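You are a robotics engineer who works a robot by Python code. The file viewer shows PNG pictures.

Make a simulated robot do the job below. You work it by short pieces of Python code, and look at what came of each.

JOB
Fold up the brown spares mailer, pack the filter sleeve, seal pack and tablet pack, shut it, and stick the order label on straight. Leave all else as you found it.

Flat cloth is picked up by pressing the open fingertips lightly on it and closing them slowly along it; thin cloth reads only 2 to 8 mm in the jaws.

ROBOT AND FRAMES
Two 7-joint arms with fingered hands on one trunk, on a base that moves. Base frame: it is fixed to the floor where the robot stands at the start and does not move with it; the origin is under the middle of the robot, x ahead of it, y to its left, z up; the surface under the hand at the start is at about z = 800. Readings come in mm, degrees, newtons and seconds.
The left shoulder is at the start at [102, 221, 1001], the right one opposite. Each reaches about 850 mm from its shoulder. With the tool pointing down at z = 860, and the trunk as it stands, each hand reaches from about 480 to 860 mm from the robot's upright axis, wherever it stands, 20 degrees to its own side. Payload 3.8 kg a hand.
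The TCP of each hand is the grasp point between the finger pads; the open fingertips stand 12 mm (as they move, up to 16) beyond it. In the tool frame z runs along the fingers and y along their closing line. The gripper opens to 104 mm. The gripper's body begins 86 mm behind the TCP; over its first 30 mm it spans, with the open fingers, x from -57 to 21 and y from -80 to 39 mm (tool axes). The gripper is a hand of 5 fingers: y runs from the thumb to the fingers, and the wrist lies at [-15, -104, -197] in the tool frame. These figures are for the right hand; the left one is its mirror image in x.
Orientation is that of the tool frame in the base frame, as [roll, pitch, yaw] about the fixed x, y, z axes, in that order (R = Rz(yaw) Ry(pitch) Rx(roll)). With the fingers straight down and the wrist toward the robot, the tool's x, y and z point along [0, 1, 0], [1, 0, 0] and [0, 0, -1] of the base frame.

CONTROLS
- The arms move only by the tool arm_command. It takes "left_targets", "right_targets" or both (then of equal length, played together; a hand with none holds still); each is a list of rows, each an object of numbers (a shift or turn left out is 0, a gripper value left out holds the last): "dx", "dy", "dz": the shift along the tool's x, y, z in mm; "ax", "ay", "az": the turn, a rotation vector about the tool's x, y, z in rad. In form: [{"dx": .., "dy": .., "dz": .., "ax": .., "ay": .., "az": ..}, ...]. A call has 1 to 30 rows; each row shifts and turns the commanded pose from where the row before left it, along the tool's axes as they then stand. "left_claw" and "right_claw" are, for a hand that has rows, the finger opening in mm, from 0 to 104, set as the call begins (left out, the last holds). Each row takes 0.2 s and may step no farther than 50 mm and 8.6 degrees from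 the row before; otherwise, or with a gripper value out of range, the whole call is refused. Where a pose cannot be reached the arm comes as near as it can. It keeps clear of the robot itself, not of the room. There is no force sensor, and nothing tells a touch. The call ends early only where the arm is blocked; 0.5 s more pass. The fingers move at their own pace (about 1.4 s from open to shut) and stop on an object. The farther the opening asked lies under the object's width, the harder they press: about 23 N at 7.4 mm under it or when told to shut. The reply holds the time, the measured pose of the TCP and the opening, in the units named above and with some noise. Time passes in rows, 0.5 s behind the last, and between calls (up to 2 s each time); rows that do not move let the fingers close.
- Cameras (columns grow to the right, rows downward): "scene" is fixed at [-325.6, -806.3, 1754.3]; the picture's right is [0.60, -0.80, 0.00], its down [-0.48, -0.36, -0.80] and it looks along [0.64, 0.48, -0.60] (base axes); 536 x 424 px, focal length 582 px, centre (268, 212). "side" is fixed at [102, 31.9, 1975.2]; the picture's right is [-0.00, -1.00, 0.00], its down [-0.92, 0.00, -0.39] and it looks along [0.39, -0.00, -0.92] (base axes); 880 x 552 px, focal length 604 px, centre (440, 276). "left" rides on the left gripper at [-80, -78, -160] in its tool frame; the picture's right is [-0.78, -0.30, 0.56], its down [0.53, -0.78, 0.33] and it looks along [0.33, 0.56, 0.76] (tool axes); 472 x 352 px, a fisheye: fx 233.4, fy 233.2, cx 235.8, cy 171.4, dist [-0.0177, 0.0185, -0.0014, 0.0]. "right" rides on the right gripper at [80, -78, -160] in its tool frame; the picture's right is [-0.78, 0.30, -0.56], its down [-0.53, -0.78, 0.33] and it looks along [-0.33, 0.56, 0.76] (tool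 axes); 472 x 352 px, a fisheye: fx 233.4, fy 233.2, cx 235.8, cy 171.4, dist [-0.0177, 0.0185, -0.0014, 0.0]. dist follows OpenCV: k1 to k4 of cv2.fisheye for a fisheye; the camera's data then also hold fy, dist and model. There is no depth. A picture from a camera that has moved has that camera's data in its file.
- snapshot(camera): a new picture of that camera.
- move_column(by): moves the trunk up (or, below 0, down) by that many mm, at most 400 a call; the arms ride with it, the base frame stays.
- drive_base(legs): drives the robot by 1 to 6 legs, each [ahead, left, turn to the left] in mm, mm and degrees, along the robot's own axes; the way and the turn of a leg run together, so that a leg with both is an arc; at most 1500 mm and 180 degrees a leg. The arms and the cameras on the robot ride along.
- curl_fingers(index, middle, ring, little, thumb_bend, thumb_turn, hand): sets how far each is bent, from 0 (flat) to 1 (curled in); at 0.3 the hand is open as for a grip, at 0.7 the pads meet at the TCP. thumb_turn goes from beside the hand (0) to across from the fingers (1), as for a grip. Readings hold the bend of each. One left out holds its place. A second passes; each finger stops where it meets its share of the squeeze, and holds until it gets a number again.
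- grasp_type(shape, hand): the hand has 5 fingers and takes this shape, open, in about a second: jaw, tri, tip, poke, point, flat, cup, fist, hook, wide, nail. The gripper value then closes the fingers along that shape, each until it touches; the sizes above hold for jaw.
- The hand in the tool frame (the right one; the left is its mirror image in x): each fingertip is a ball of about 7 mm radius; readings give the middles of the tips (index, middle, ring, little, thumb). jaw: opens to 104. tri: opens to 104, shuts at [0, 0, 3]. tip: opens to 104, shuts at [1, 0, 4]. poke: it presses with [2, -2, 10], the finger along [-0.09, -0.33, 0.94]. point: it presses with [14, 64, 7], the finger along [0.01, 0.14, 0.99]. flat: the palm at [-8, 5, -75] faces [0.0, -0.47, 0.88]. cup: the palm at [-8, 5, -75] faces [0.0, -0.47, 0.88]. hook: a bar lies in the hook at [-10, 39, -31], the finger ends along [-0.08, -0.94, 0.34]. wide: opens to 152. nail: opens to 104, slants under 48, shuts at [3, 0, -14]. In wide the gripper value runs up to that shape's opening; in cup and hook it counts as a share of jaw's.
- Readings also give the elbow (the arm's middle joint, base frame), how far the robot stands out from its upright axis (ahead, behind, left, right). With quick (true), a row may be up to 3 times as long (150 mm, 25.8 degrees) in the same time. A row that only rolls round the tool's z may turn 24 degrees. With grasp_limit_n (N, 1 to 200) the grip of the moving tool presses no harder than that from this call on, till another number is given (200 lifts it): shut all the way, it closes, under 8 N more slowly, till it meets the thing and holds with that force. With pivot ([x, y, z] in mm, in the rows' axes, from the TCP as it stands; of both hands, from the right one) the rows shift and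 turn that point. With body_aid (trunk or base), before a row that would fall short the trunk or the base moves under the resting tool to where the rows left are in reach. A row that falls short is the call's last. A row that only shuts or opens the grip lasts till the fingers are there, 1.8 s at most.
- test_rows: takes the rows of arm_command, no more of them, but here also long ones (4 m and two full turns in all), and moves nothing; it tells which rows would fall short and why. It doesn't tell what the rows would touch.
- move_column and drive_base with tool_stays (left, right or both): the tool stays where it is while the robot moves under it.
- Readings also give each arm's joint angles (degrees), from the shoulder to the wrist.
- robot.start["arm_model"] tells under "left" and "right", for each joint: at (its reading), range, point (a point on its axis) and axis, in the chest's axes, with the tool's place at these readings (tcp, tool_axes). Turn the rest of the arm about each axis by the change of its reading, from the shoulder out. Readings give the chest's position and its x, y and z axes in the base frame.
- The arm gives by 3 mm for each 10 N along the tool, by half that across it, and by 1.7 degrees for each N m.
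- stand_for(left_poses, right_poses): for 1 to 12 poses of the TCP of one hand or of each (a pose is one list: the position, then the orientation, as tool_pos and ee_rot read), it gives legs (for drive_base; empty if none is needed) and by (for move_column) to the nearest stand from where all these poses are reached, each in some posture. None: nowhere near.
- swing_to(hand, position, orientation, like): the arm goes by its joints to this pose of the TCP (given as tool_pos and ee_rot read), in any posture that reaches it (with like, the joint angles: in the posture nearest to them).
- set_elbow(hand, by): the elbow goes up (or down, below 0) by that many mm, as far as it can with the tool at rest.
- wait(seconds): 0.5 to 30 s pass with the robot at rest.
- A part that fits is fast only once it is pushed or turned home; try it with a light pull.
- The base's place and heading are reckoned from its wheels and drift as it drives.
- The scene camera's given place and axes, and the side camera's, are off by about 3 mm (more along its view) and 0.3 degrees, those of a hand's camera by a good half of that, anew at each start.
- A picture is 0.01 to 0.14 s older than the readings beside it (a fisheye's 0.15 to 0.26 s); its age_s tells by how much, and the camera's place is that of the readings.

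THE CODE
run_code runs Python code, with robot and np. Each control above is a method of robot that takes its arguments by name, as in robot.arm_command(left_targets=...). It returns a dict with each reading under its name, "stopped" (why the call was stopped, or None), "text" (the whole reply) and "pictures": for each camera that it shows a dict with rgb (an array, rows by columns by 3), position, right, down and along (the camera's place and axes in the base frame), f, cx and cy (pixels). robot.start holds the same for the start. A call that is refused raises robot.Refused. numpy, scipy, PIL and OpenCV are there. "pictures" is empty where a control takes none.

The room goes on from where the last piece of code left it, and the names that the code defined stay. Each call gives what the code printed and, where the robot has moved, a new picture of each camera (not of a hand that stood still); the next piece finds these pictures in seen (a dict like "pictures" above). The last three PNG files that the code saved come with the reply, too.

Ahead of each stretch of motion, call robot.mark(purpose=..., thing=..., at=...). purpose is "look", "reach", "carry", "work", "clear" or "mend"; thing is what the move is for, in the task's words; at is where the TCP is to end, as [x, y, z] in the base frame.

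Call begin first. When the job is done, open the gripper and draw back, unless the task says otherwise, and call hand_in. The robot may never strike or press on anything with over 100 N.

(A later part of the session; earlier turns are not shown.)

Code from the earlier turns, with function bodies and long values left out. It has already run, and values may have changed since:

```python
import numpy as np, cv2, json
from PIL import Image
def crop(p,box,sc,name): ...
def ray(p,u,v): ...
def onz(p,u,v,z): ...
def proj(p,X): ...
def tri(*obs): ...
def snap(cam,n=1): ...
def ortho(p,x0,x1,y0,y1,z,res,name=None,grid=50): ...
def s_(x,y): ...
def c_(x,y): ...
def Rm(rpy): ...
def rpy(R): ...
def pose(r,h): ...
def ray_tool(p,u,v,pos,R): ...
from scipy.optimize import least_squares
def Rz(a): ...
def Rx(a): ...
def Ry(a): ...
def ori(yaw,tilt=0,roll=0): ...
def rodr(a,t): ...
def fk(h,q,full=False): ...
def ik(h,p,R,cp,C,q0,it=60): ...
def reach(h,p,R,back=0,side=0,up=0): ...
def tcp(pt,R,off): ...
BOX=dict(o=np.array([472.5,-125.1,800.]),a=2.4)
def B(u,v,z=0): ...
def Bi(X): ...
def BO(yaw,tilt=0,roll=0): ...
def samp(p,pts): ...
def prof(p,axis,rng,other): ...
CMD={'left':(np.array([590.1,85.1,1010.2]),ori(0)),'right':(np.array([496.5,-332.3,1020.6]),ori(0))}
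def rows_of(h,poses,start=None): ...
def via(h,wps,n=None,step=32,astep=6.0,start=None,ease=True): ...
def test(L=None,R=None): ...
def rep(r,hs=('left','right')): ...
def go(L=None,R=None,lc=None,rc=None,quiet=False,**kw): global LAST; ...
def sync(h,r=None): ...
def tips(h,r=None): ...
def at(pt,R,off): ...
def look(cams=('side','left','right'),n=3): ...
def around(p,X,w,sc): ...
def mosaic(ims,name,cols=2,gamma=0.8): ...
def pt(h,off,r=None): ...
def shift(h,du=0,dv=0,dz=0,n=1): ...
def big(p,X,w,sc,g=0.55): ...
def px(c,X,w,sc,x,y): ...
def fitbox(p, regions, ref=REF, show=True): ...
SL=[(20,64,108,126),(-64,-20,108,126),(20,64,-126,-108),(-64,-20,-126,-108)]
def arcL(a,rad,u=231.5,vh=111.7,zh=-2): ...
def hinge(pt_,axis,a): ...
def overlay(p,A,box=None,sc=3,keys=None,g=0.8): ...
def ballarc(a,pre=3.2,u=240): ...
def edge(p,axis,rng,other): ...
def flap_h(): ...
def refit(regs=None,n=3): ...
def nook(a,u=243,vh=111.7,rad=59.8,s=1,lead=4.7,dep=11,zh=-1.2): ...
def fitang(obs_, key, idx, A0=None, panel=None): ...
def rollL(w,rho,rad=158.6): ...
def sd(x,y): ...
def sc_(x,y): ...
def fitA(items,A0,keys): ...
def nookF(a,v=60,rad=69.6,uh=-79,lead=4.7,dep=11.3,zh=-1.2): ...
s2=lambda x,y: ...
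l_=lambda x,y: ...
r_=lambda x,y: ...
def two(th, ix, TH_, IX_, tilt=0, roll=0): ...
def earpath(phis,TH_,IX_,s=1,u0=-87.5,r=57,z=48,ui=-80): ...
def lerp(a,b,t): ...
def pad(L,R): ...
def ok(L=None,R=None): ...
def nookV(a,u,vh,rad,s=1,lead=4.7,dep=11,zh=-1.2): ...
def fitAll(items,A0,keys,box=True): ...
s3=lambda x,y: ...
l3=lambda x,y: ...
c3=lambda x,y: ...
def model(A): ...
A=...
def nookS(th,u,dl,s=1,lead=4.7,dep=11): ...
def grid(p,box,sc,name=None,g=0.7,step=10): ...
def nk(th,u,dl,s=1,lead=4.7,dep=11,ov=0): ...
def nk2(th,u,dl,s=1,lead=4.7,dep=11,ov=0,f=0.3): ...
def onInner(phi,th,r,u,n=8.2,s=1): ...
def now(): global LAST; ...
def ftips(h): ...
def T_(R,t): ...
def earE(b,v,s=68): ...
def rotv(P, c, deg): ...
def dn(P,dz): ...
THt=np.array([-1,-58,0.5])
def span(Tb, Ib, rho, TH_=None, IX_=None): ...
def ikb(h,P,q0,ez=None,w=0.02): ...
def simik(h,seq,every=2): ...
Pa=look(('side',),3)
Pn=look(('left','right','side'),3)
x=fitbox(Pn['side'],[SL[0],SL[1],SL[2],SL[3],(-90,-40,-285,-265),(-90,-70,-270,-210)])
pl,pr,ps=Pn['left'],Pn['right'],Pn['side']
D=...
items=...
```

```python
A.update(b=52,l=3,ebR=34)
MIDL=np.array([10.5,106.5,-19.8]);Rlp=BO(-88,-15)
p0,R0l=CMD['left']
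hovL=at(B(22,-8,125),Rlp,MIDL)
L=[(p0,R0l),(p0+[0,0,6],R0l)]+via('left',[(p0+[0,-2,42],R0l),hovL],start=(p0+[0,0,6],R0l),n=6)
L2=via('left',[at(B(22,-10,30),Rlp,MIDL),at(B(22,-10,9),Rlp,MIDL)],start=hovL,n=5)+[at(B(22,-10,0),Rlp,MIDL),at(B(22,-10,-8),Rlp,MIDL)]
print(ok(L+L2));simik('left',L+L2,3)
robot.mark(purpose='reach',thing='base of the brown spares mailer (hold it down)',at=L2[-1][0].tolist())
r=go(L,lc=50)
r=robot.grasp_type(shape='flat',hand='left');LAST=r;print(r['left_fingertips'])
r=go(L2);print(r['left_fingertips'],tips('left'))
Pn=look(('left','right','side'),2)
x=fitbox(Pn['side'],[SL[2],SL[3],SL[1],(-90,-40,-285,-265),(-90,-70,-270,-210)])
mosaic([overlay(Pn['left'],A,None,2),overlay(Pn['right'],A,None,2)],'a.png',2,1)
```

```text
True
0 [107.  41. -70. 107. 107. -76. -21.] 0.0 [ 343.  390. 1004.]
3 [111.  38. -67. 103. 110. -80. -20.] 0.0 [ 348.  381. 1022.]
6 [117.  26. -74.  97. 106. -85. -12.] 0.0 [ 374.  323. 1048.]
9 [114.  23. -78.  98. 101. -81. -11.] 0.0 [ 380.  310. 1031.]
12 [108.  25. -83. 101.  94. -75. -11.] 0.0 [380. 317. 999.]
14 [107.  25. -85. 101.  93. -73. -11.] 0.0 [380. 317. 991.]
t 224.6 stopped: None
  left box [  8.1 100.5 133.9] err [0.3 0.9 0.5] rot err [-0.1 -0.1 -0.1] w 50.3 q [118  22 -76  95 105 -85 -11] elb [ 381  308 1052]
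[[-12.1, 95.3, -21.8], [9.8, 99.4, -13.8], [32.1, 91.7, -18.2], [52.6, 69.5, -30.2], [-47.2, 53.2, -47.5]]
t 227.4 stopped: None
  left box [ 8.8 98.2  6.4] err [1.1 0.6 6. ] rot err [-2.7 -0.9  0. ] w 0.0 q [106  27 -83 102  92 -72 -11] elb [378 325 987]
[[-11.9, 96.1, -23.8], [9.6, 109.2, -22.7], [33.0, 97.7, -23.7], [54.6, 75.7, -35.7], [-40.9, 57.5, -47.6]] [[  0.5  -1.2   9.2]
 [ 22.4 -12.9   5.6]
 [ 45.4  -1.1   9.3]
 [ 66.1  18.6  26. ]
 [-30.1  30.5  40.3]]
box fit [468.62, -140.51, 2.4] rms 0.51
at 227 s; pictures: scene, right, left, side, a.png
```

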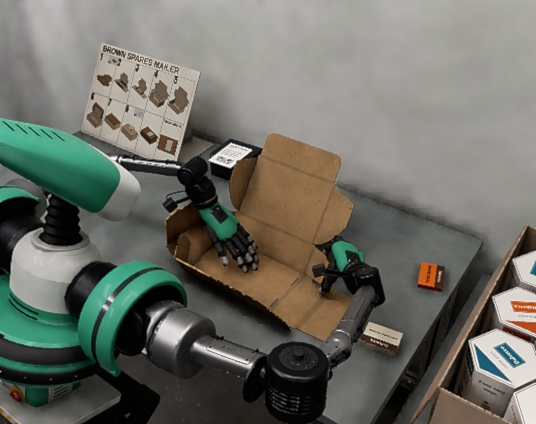

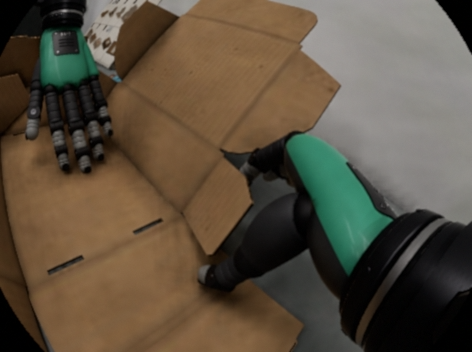

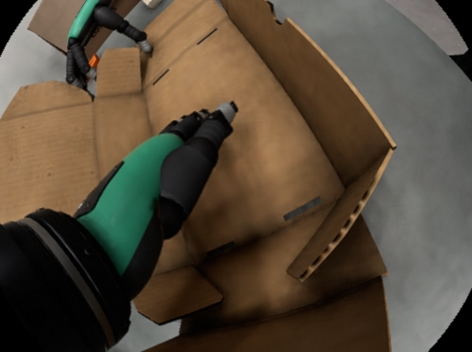

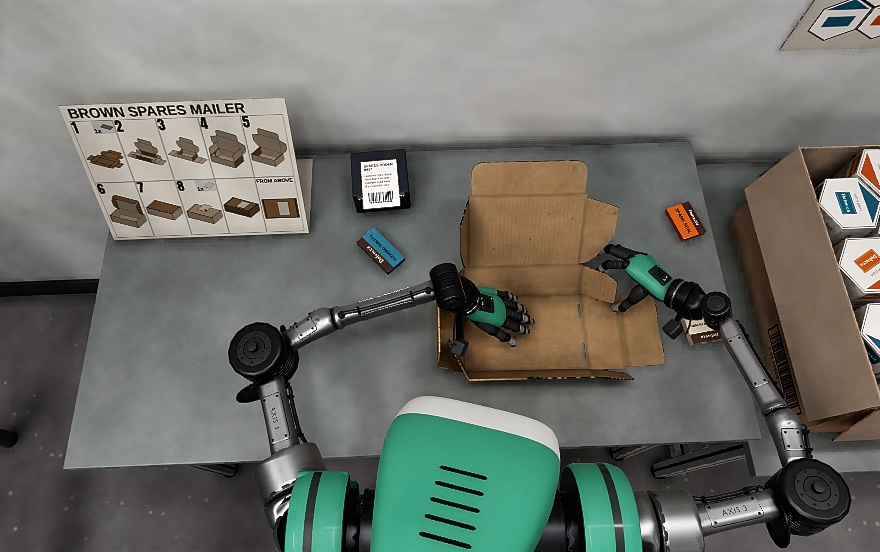

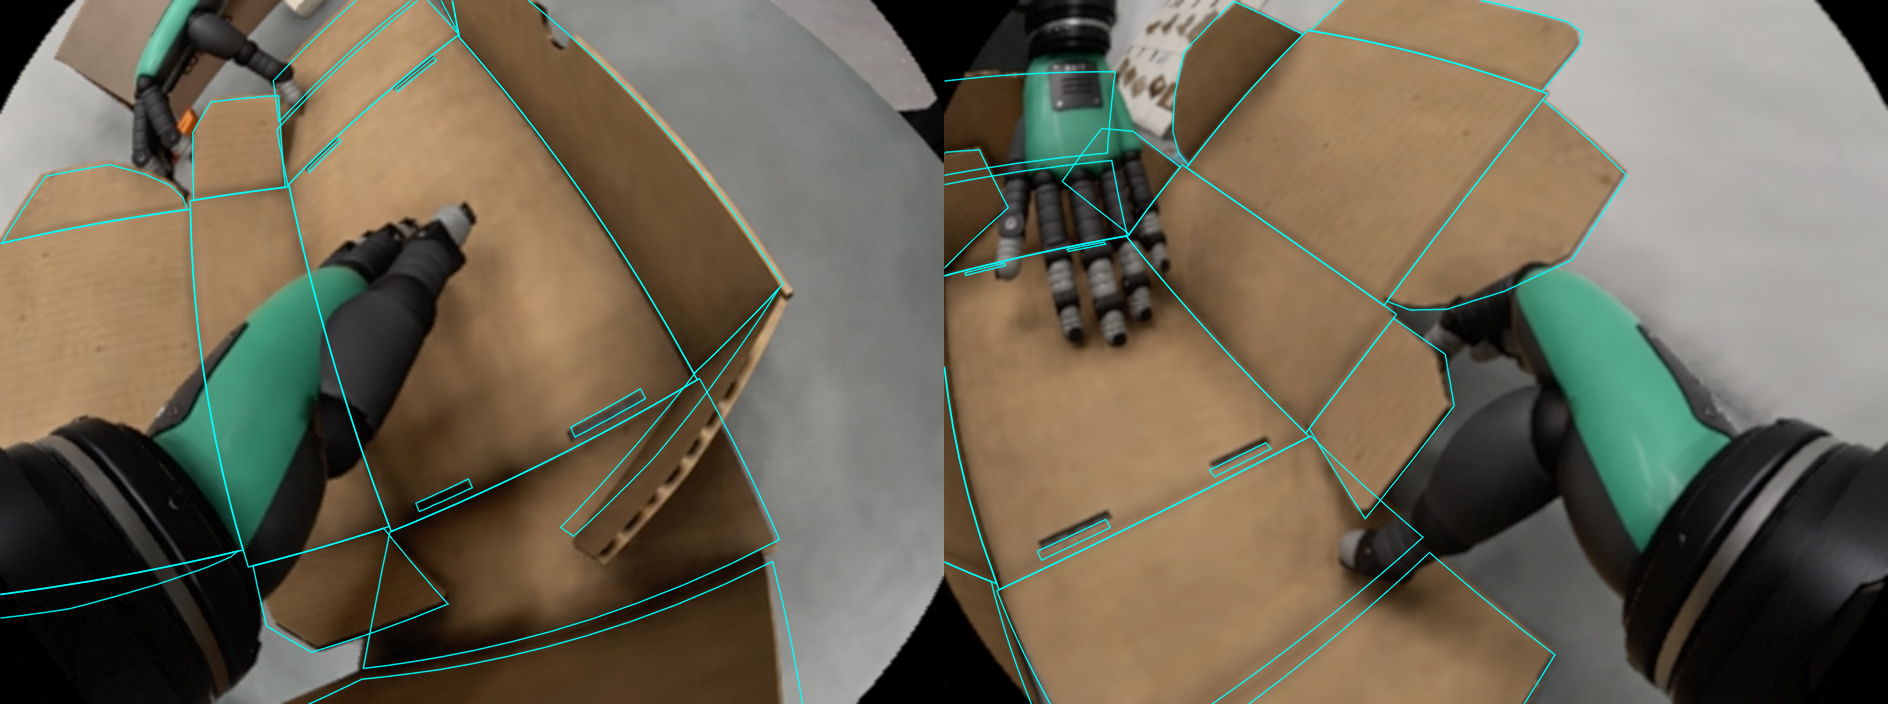

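```python
BOX['o'][:2]=x[:2];BOX['a']=x[2]
IXt=np.array([5.3,23.6,6.])
def earB(b,e,s,w,n=9.3,sg=-1):
    b=np.radians(b);e=np.radians(e)
    H=np.array([79+s*np.cos(b),sg*120.3,s*np.sin(b)]);d=np.array([-np.sin(b)*np.sin(e),sg*np.cos(e),np.cos(b)*np.sin(e)]);m=np.array([np.sin(b)*np.cos(e),sg*np.sin(e),-np.cos(b)*np.cos(e)])
    return H+w*d+n*m
Rc=CMD['right'][1];print(Bi(CMD['right'][0]+Rc@IXt))
seq=[(49,42,51,37,11),(45,52,51,42,10.5),(41,65,50,46,10),(36,79,50,48,9.5),(32,92,50,49,9.5),(29,105,49,49,10),(27,117,48,49,10.5),(25,127,47,49,10.5),(24,132,47,49,10.5)]
R=[at(B(*earB(*s_)),Rc,IXt) for s_ in seq]
print([earB(*s_).round(0).tolist() for s_ in seq],[Bi(p+R_@THt).round(0).tolist() for p,R_ in R],ok(None,R))
robot.mark(purpose='work',thing='right back ear of the brown spares mailer',at=R[-1][0].tolist())
r=go(None,R);print(r['right_fingertips'],r['right_bend'],tips('right')[[0,4]],pose(r,'left')[0]-CMD['left'][0])
Pn=look(('left','right'),2);A.update(b=24,ebR=132)
mosaic([overlay(Pn['left'],A,None,2),overlay(Pn['right'],A,None,2)],'a.png',2,1)
```

```text
[ 106.6 -149.4   39.3]
[[100.0, -155.0, 49.0], [96.0, -154.0, 55.0], [92.0, -149.0, 61.0], [93.0, -139.0, 66.0], [95.0, -128.0, 68.0], [98.0, -117.0, 67.0], [100.0, -107.0, 65.0], [102.0, -99.0, 61.0], [104.0, -95.0, 59.0]] [[38.0, -197.0, 16.0], [34.0, -196.0, 22.0], [30.0, -190.0, 28.0], [30.0, -180.0, 33.0], [33.0, -170.0, 35.0], [35.0, -159.0, 34.0], [37.0, -149.0, 32.0], [40.0, -141.0, 28.0], [42.0, -137.0, 25.0]] True
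t 230.4 stopped: None
  right box [  87.2 -112.    51.3] err [-0.3  0.2 -0.2] rot err [-0.2 -0.1 -0.2] w 62.2 q [-11  98  20 109 156 -29 -48] elb [ 152 -508 1028]
[[3.8, 17.9, -4.1], [-12.2, 58.8, 4.3], [-27.3, 59.4, 1.1], [-42.8, 56.2, -19.3], [-3.3, -59.6, -0.1]] [0.68, 0.3, 0.3, 0.31, 0.38, 0.99] [[  98.6 -104.    63.8]
 [  41.4 -139.2   24.3]] [ 0.9 -1.   7.7]
at 230 s; pictures: scene, right, side, a.png
```

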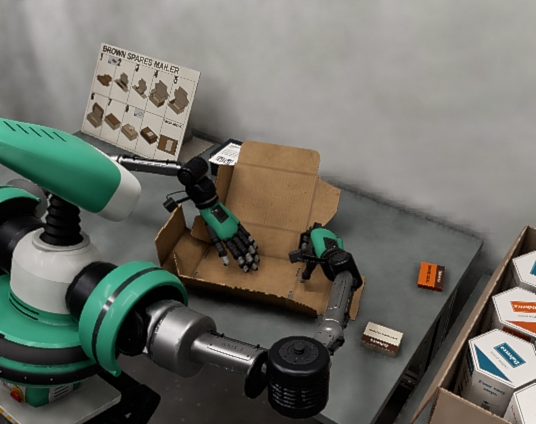

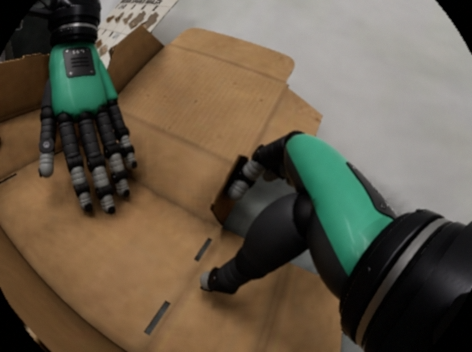

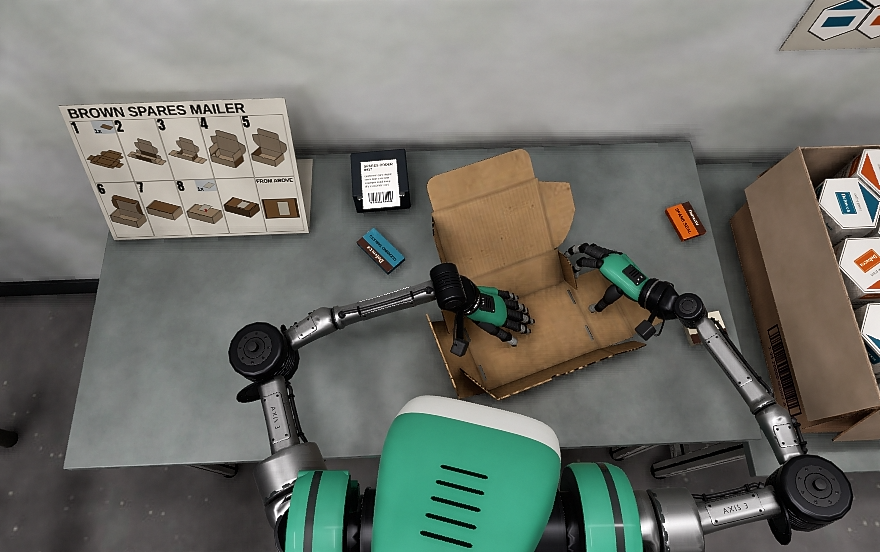

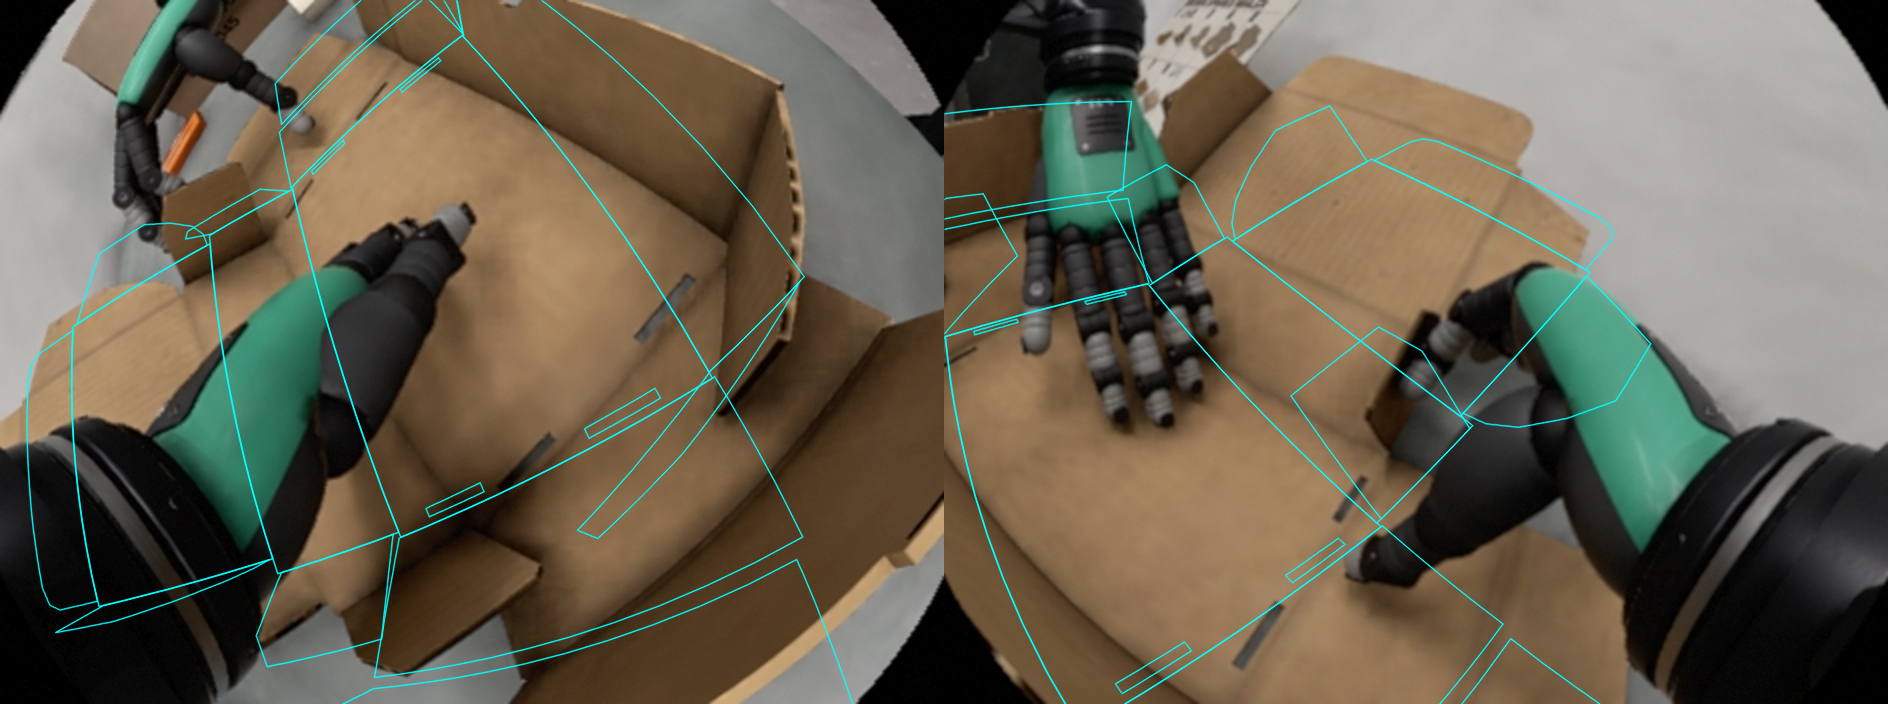

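```python
Pn=look(('left','right','side'),3)
grid(Pn['side'],(410,130,670,410),4.5,'a.png')
grid(Pn['left'],(50,20,400,300),4,'b.png')
grid(Pn['right'],(0,120,280,352),5,'c.png')
```

```text
at 230 s; pictures: a.png, b.png, c.png
```

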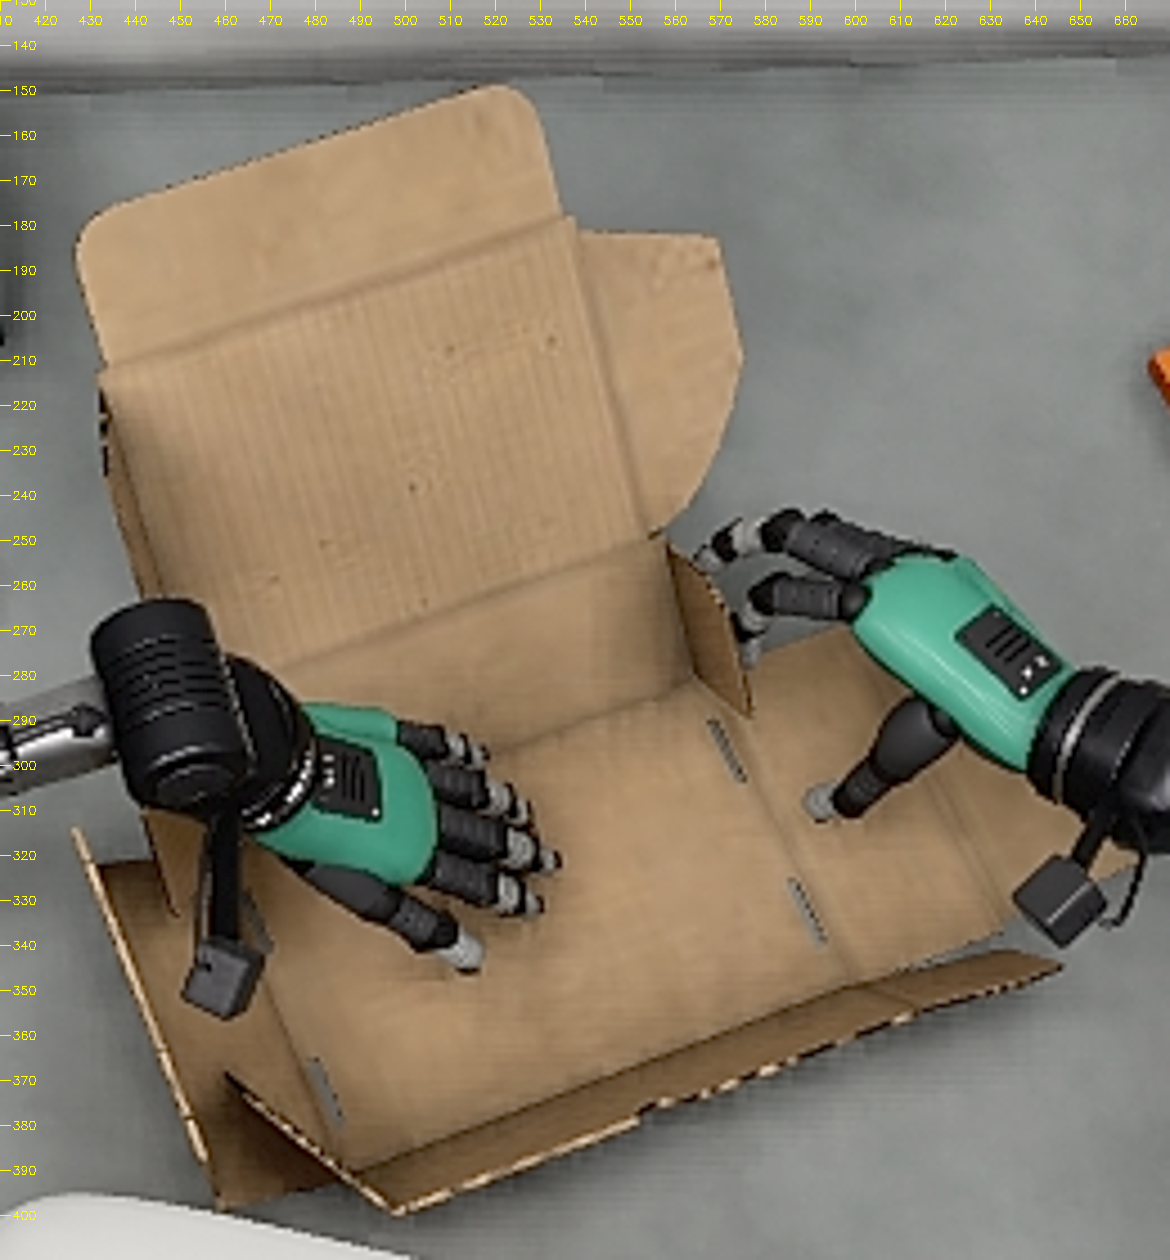

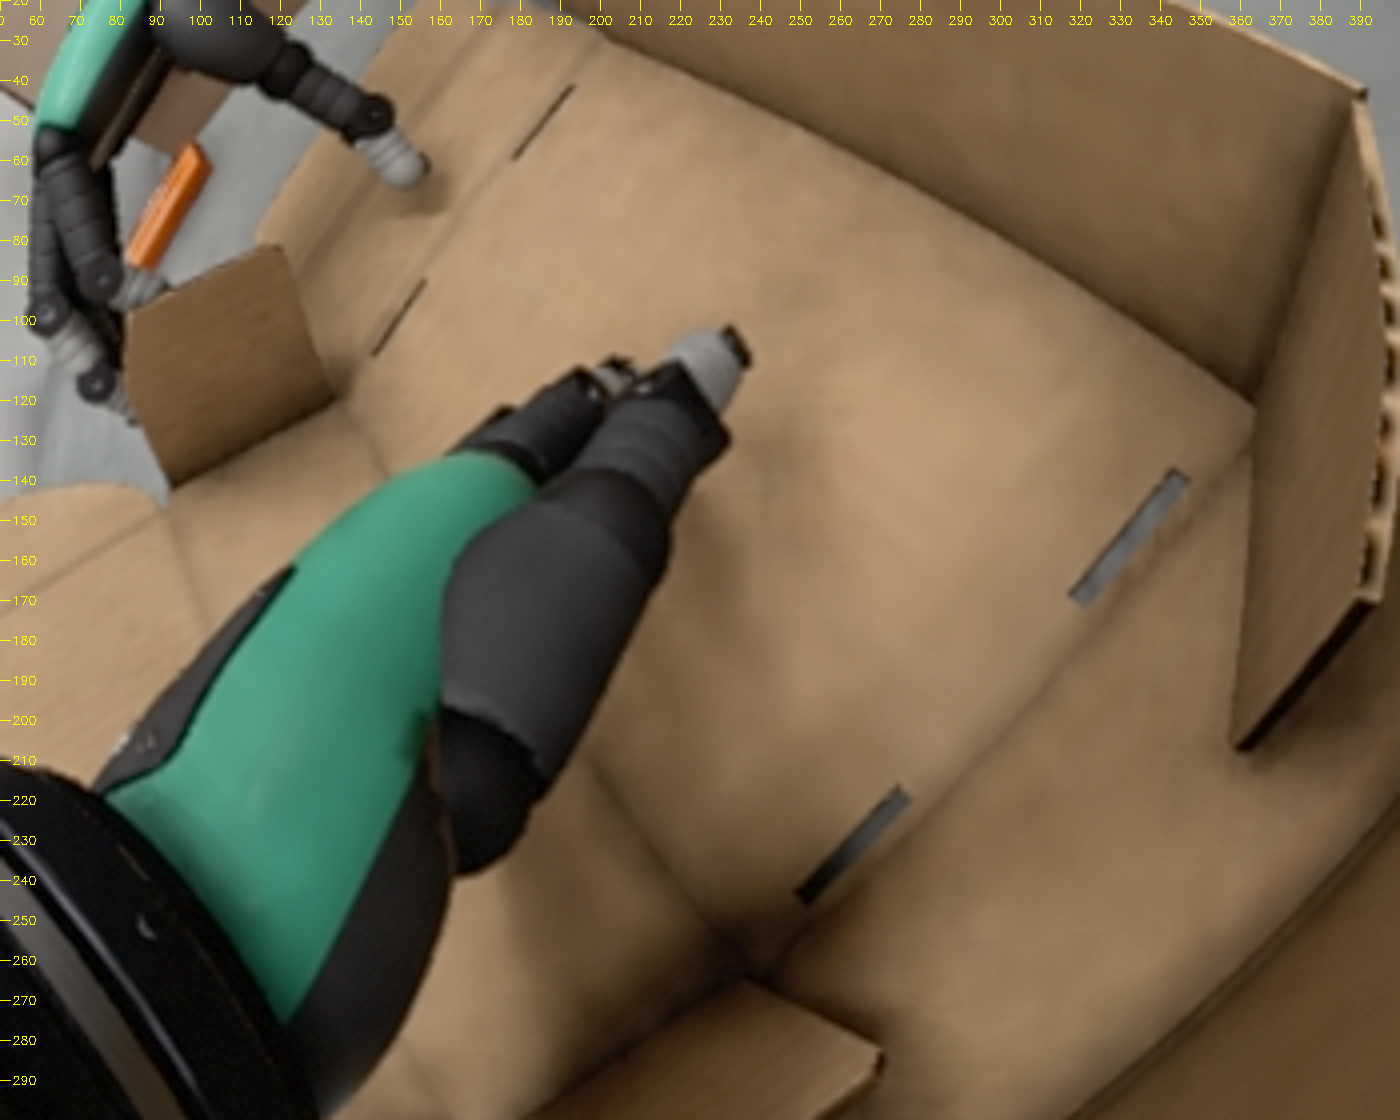

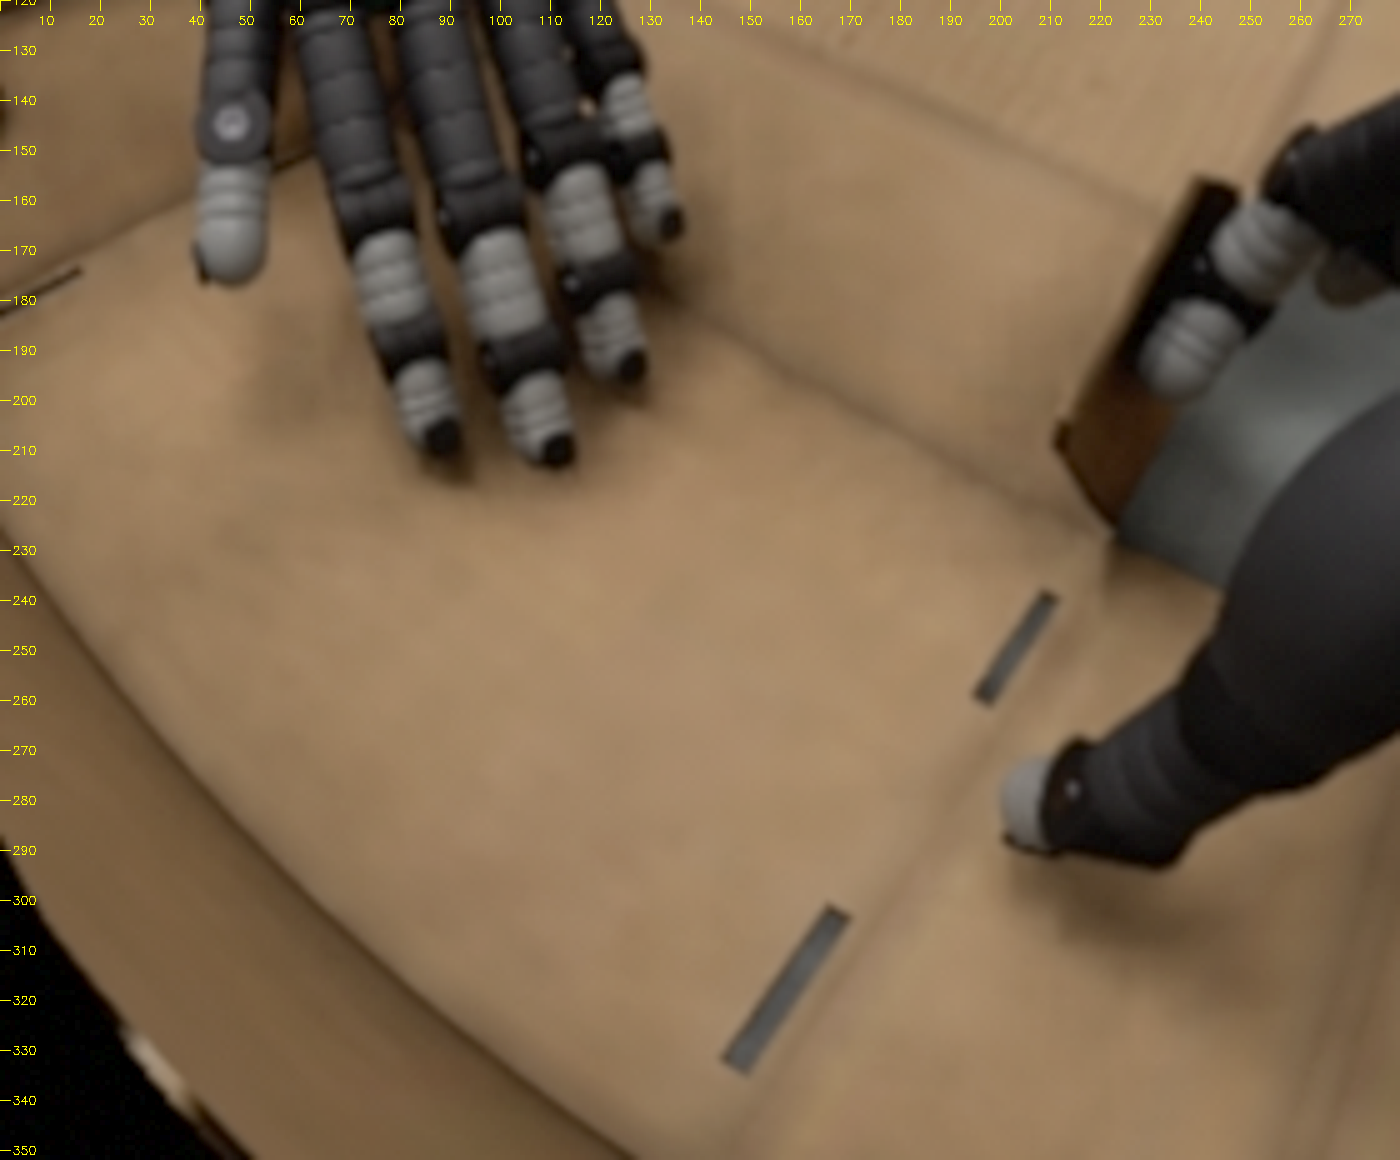

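```python
pl,pr,ps=Pn['left'],Pn['right'],Pn['side']
def fitslots(obs):
    o0=BOX['o'].copy();a0=BOX['a']
    def res(x):
        BOX['o']=np.array([x[0],x[1],800.]);BOX['a']=x[2]
        return np.concatenate([(proj(p,B(*X))[0]-[u,v])*(1 if p['f']>300 else 0.4) for (p,u,v),X in obs])
    s=least_squares(res,[o0[0],o0[1],a0],loss='soft_l1');res(s.x);print(BOX,s.fun.round(1))
fitslots([((ps,571.4,296.8),(42,-117.1,0)),((ps,589.3,332.3),(-42,-117.1,0)),((ps,482.3,372.6),(-42,117.1,0)),((pl,332.3,154.3),(-42,117.1,0)),((pl,263,231.5),(42,117.1,0)),((pr,203.3,249.6),(42,-117.1,0)),((pr,157.3,318),(-42,-117.1,0))])
x=fitbox(ps,[SL[1],SL[2],SL[3]])
items=[((ps,537.5,178),'l',1),((ps,432,212.3),'l',2),((ps,554,249),'l',0),((pl,90.5,146.5),'l',0),((ps,576.7,289.3),'ebR',1),((pl,119,81),'ebR',1),((pl,82.3,98),'ebR',2),((pr,211.5,207),'ebR',1),
 ((ps,498,399.5),'f',2),((pl,391,43),'f',2),((ps,460,369),'efL',2),((pl,394,170),'efL',2),((pl,360,207.5),'efL',1),((pl,270,283),'ebL',1),((ps,449.3,333.5),'ebL',1),((ps,427,314),'iL',2),((ps,455.3,388.3),'iL',1),((ps,459,398.5),'sL',1)]
A=fitAll(items,dict(A,b=38,ebR=80),['b','l','ebR','f','efL','ebL','sL','iL'],box=False)
print(ftips('right'),ftips('left'))
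overlay(ps,A,(410,130,690,410),3.6).save('a.png')
```

```text
{'o': array([ 469.6, -147.1,  800. ]), 'a': np.float64(20.936879948961984)} [-0.4 -0.5 -0.2  0.1  0.3  0.5 -0.1  0.2 -0.1  0.7  0.   0.6  0.2  0.9]
box fit [469.7, -147.89, 20.67] rms 0.42
{'o': array([ 469.6, -147.1,  800. ]), 'a': np.float64(20.936879948961984)} {'dL': 76, 'b': 38.9, 'l': 2.3, 'f': 64.2, 'efL': 57.0, 'efR': -8, 'ebL': 62.8, 'iL': 53.0, 'sL': 34.6, 'ebR': 95.7} res [-0.4  0.6 -0.3  2.  -0.9  0.5  0.4  3.  -0.   0.2 -1.5  0.  -2.5  2.2 -0.4  3.1 -0.3  0.1 -1.7 -2.7  4.3  4.7  0.1  0.  -0.5  3.5  0.7 -0.2  1.   1.  -0.7
 -0.1  0.5 -0.1  0.1  0.4]
[[  62.5 -123.3   64. ]
 [ 106.6 -128.4   70. ]
 [ 110.7 -142.8   67. ]
 [ 105.8 -166.7   76. ]
 [  -2.5 -139.2   25. ]] [[  3.2   4.3  -1. ]
 [ 19.2 -12.5  -7. ]
 [ 45.9  -9.9  -1. ]
 [ 71.9  -0.6  16. ]
 [-15.1  43.4  31. ]]
at 230 s; pictures: scene, side, a.png
```

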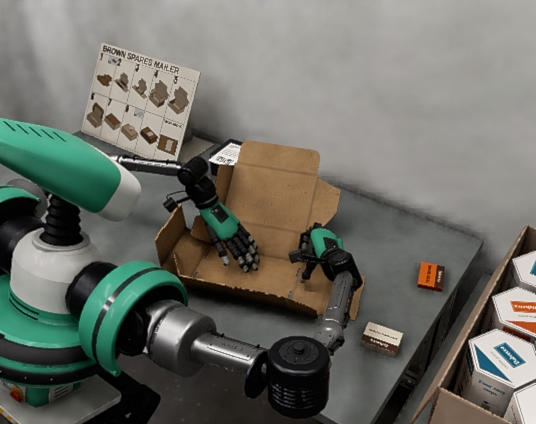

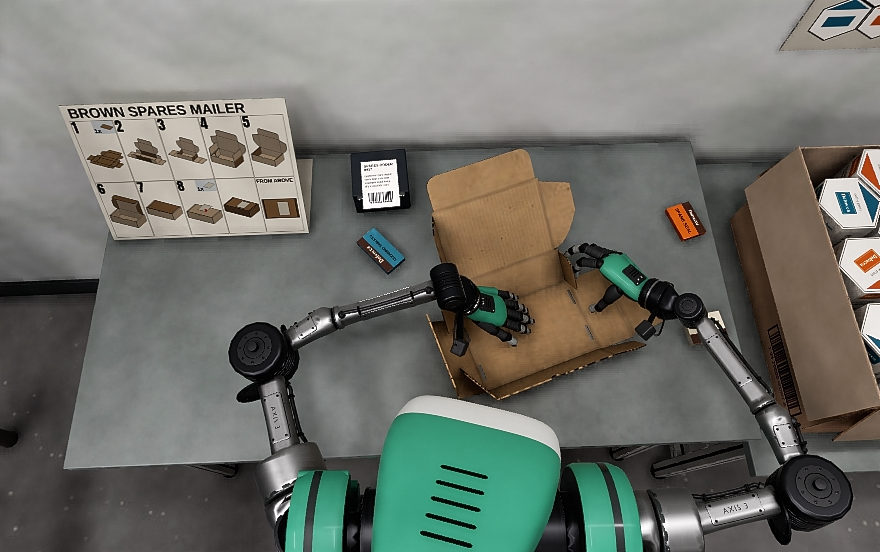

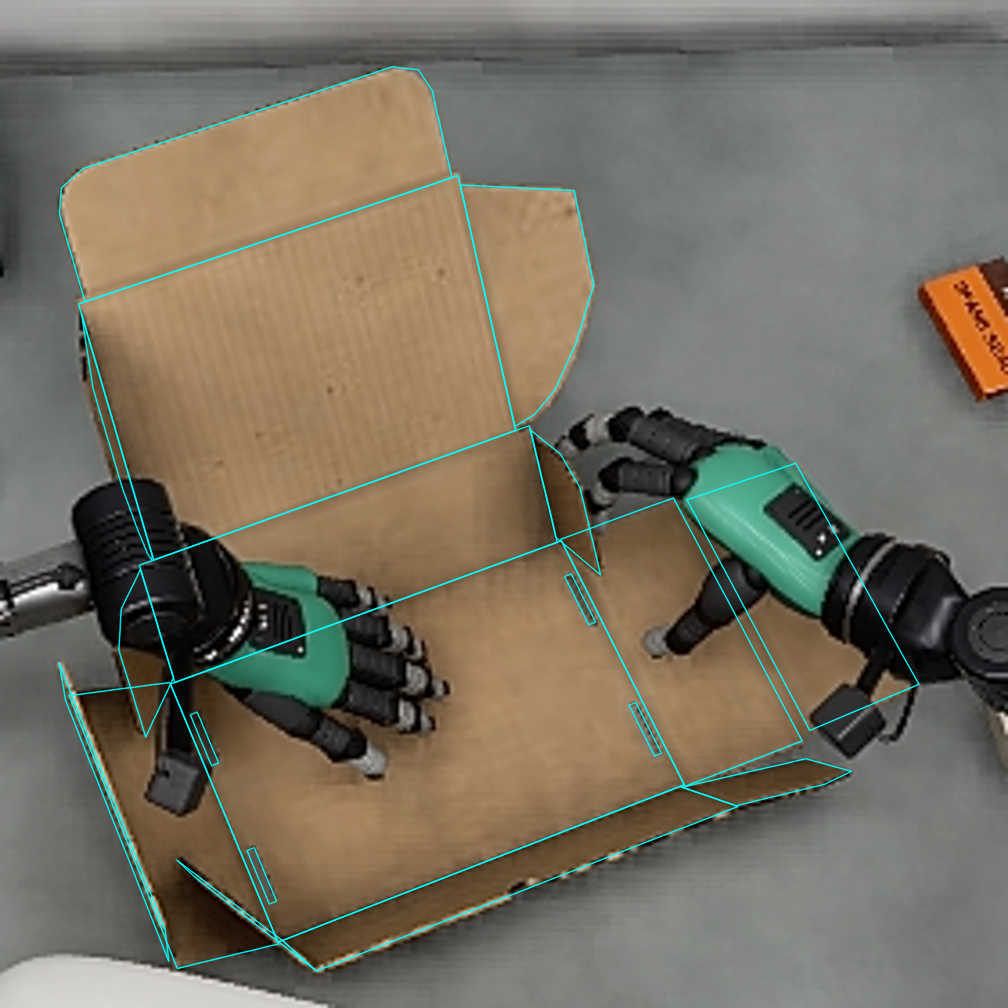

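```python
PT_=np.array([0,0,3.])
def earP(b,e=90,s=48,w=58): return earB(b,e,s,w,n=1.15)
o21,a21=BOX['o'].copy(),BOX['a']
pinW=B(19.2,-12.5,0)
def setyaw(a):
    BOX['a']=a;BOX['o']=pinW-Rz(a)@np.array([19.2,-12.5,0])
for yaw,tl,ro in ((90,0,0),(75,0,0),(90,10,0),(75,10,-10),(65,5,-10)):
    setyaw(a21)
    W=[at(B(60,-165,110),BO(50,15,15),PT_),at(B(88,-160,100),BO(yaw,tl,ro),PT_),at(B(88,-160,66),BO(yaw,tl,ro),PT_),at(B(*earP(39)),BO(yaw,tl,ro),PT_)]
    setyaw(-2)
    W+=[at(B(*earP(45)),BO(88,tl,ro-5),PT_),at(B(*earP(62)),BO(90,tl,-14),PT_),at(B(*earP(88)),BO(90,tl,-25),PT_)]
    R=via('right',W);print(yaw,tl,ro,len(R),ok(None,R))
    if (yaw,tl) in ((90,0),(75,10)): simik('right',R,4)
setyaw(a21)
```

```text
90 0 0 28 True
0 [-15. 101.  24. 106. 161. -34. -53.] 0.0 [ 160. -505. 1041.]
4 [-28. 109.  39.  90. 164. -54. -59.] 0.0 [ 200. -489. 1064.]
8 [-40. 123.  52.  69. 164. -78. -69.] 0.0 [ 265. -451. 1079.]
12 [-45. 137.  55.  54. 160. -92. -87.] 0.0 [ 315. -401. 1087.]
16 [ -47.  141.   55.   56.  153.  -92. -102.] 0.0 [ 330. -383. 1084.]
20 [-32. 122.  49.  87. 146. -72. -80.] 0.0 [ 249. -455. 1096.]
24 [-22. 104.  46. 109. 130. -62. -71.] 0.0 [ 177. -498. 1058.]
27 [-19.  89.  45. 123. 114. -58. -69.] 0.0 [ 126. -512. 1000.]
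75 0 0 23 True
90 10 0 27 True
75 10 -10 22 True
0 [-14. 100.  24. 106. 160. -34. -52.] 0.0 [ 159. -505. 1041.]
4 [-28. 110.  40.  89. 164. -55. -60.] 0.0 [ 202. -488. 1065.]
8 [-41. 125.  52.  67. 164. -80. -72.] 0.0 [ 270. -446. 1080.]
12 [-41. 127.  56.  70. 157. -77. -93.] 0.0 [ 277. -440. 1083.]
16 [-33. 111.  52.  95. 146. -61. -84.] 0.0 [ 212. -484. 1064.]
20 [-28.  89.  51. 117. 128. -57. -77.] 0.0 [ 125. -512.  999.]
21 [-28.  85.  51. 121. 124. -55. -78.] 0.0 [ 111. -513.  985.]
65 5 -10 21 True
at 230 s; pictures: scene, side
```

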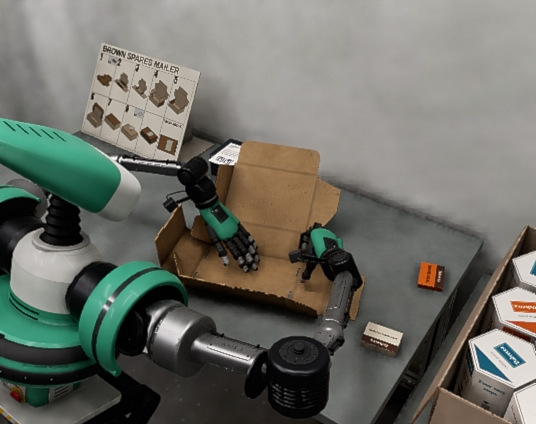

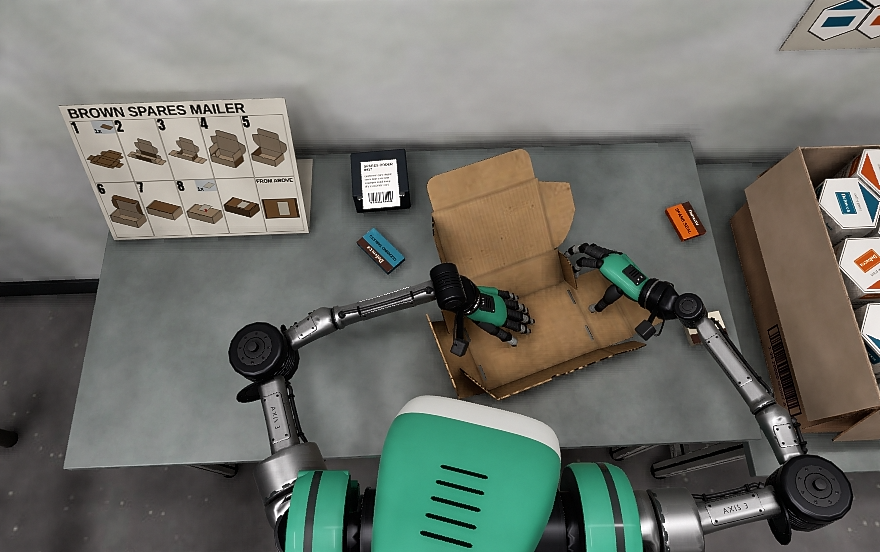

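```python
import inspect
P=look(('scene','side','left','right'),3)
overlay(P['side'],A,(200,100,800,520),2).save('a.png')
Image.fromarray(P['scene']['rgb']).resize((1072,848),Image.BICUBIC).save('b.png')
mos=np.hstack([P['left']['rgb'],P['right']['rgb']])
Image.fromarray(mos).resize((1888,704),Image.BICUBIC).save('c.png')
print(A,BOX); rep(LAST)
```

```text
{'dL': 76, 'b': 38.9, 'l': 2.3, 'f': 64.2, 'efL': 57.0, 'efR': -8, 'ebL': 62.8, 'iL': 53.0, 'sL': 34.6, 'ebR': 95.7} {'o': array([ 469.6, -147.1,  800. ]), 'a': np.float64(20.936879948961984)}
t 230.4 stopped: None
  left box [43.3 93.5  8.1] err [ 0.9 -1.   7.7] rot err [-3.2 -0.9  0.1] w 0.0 q [106  27 -83 102  92 -71 -11] elb [378 325 987]
  right box [  48.5 -127.4   51.3] err [-0.3  0.2 -0.2] rot err [-0.2 -0.1 -0.2] w 62.2 q [-11  98  20 109 156 -29 -48] elb [ 152 -508 1028]
at 230 s; pictures: a.png, b.png, c.png
```

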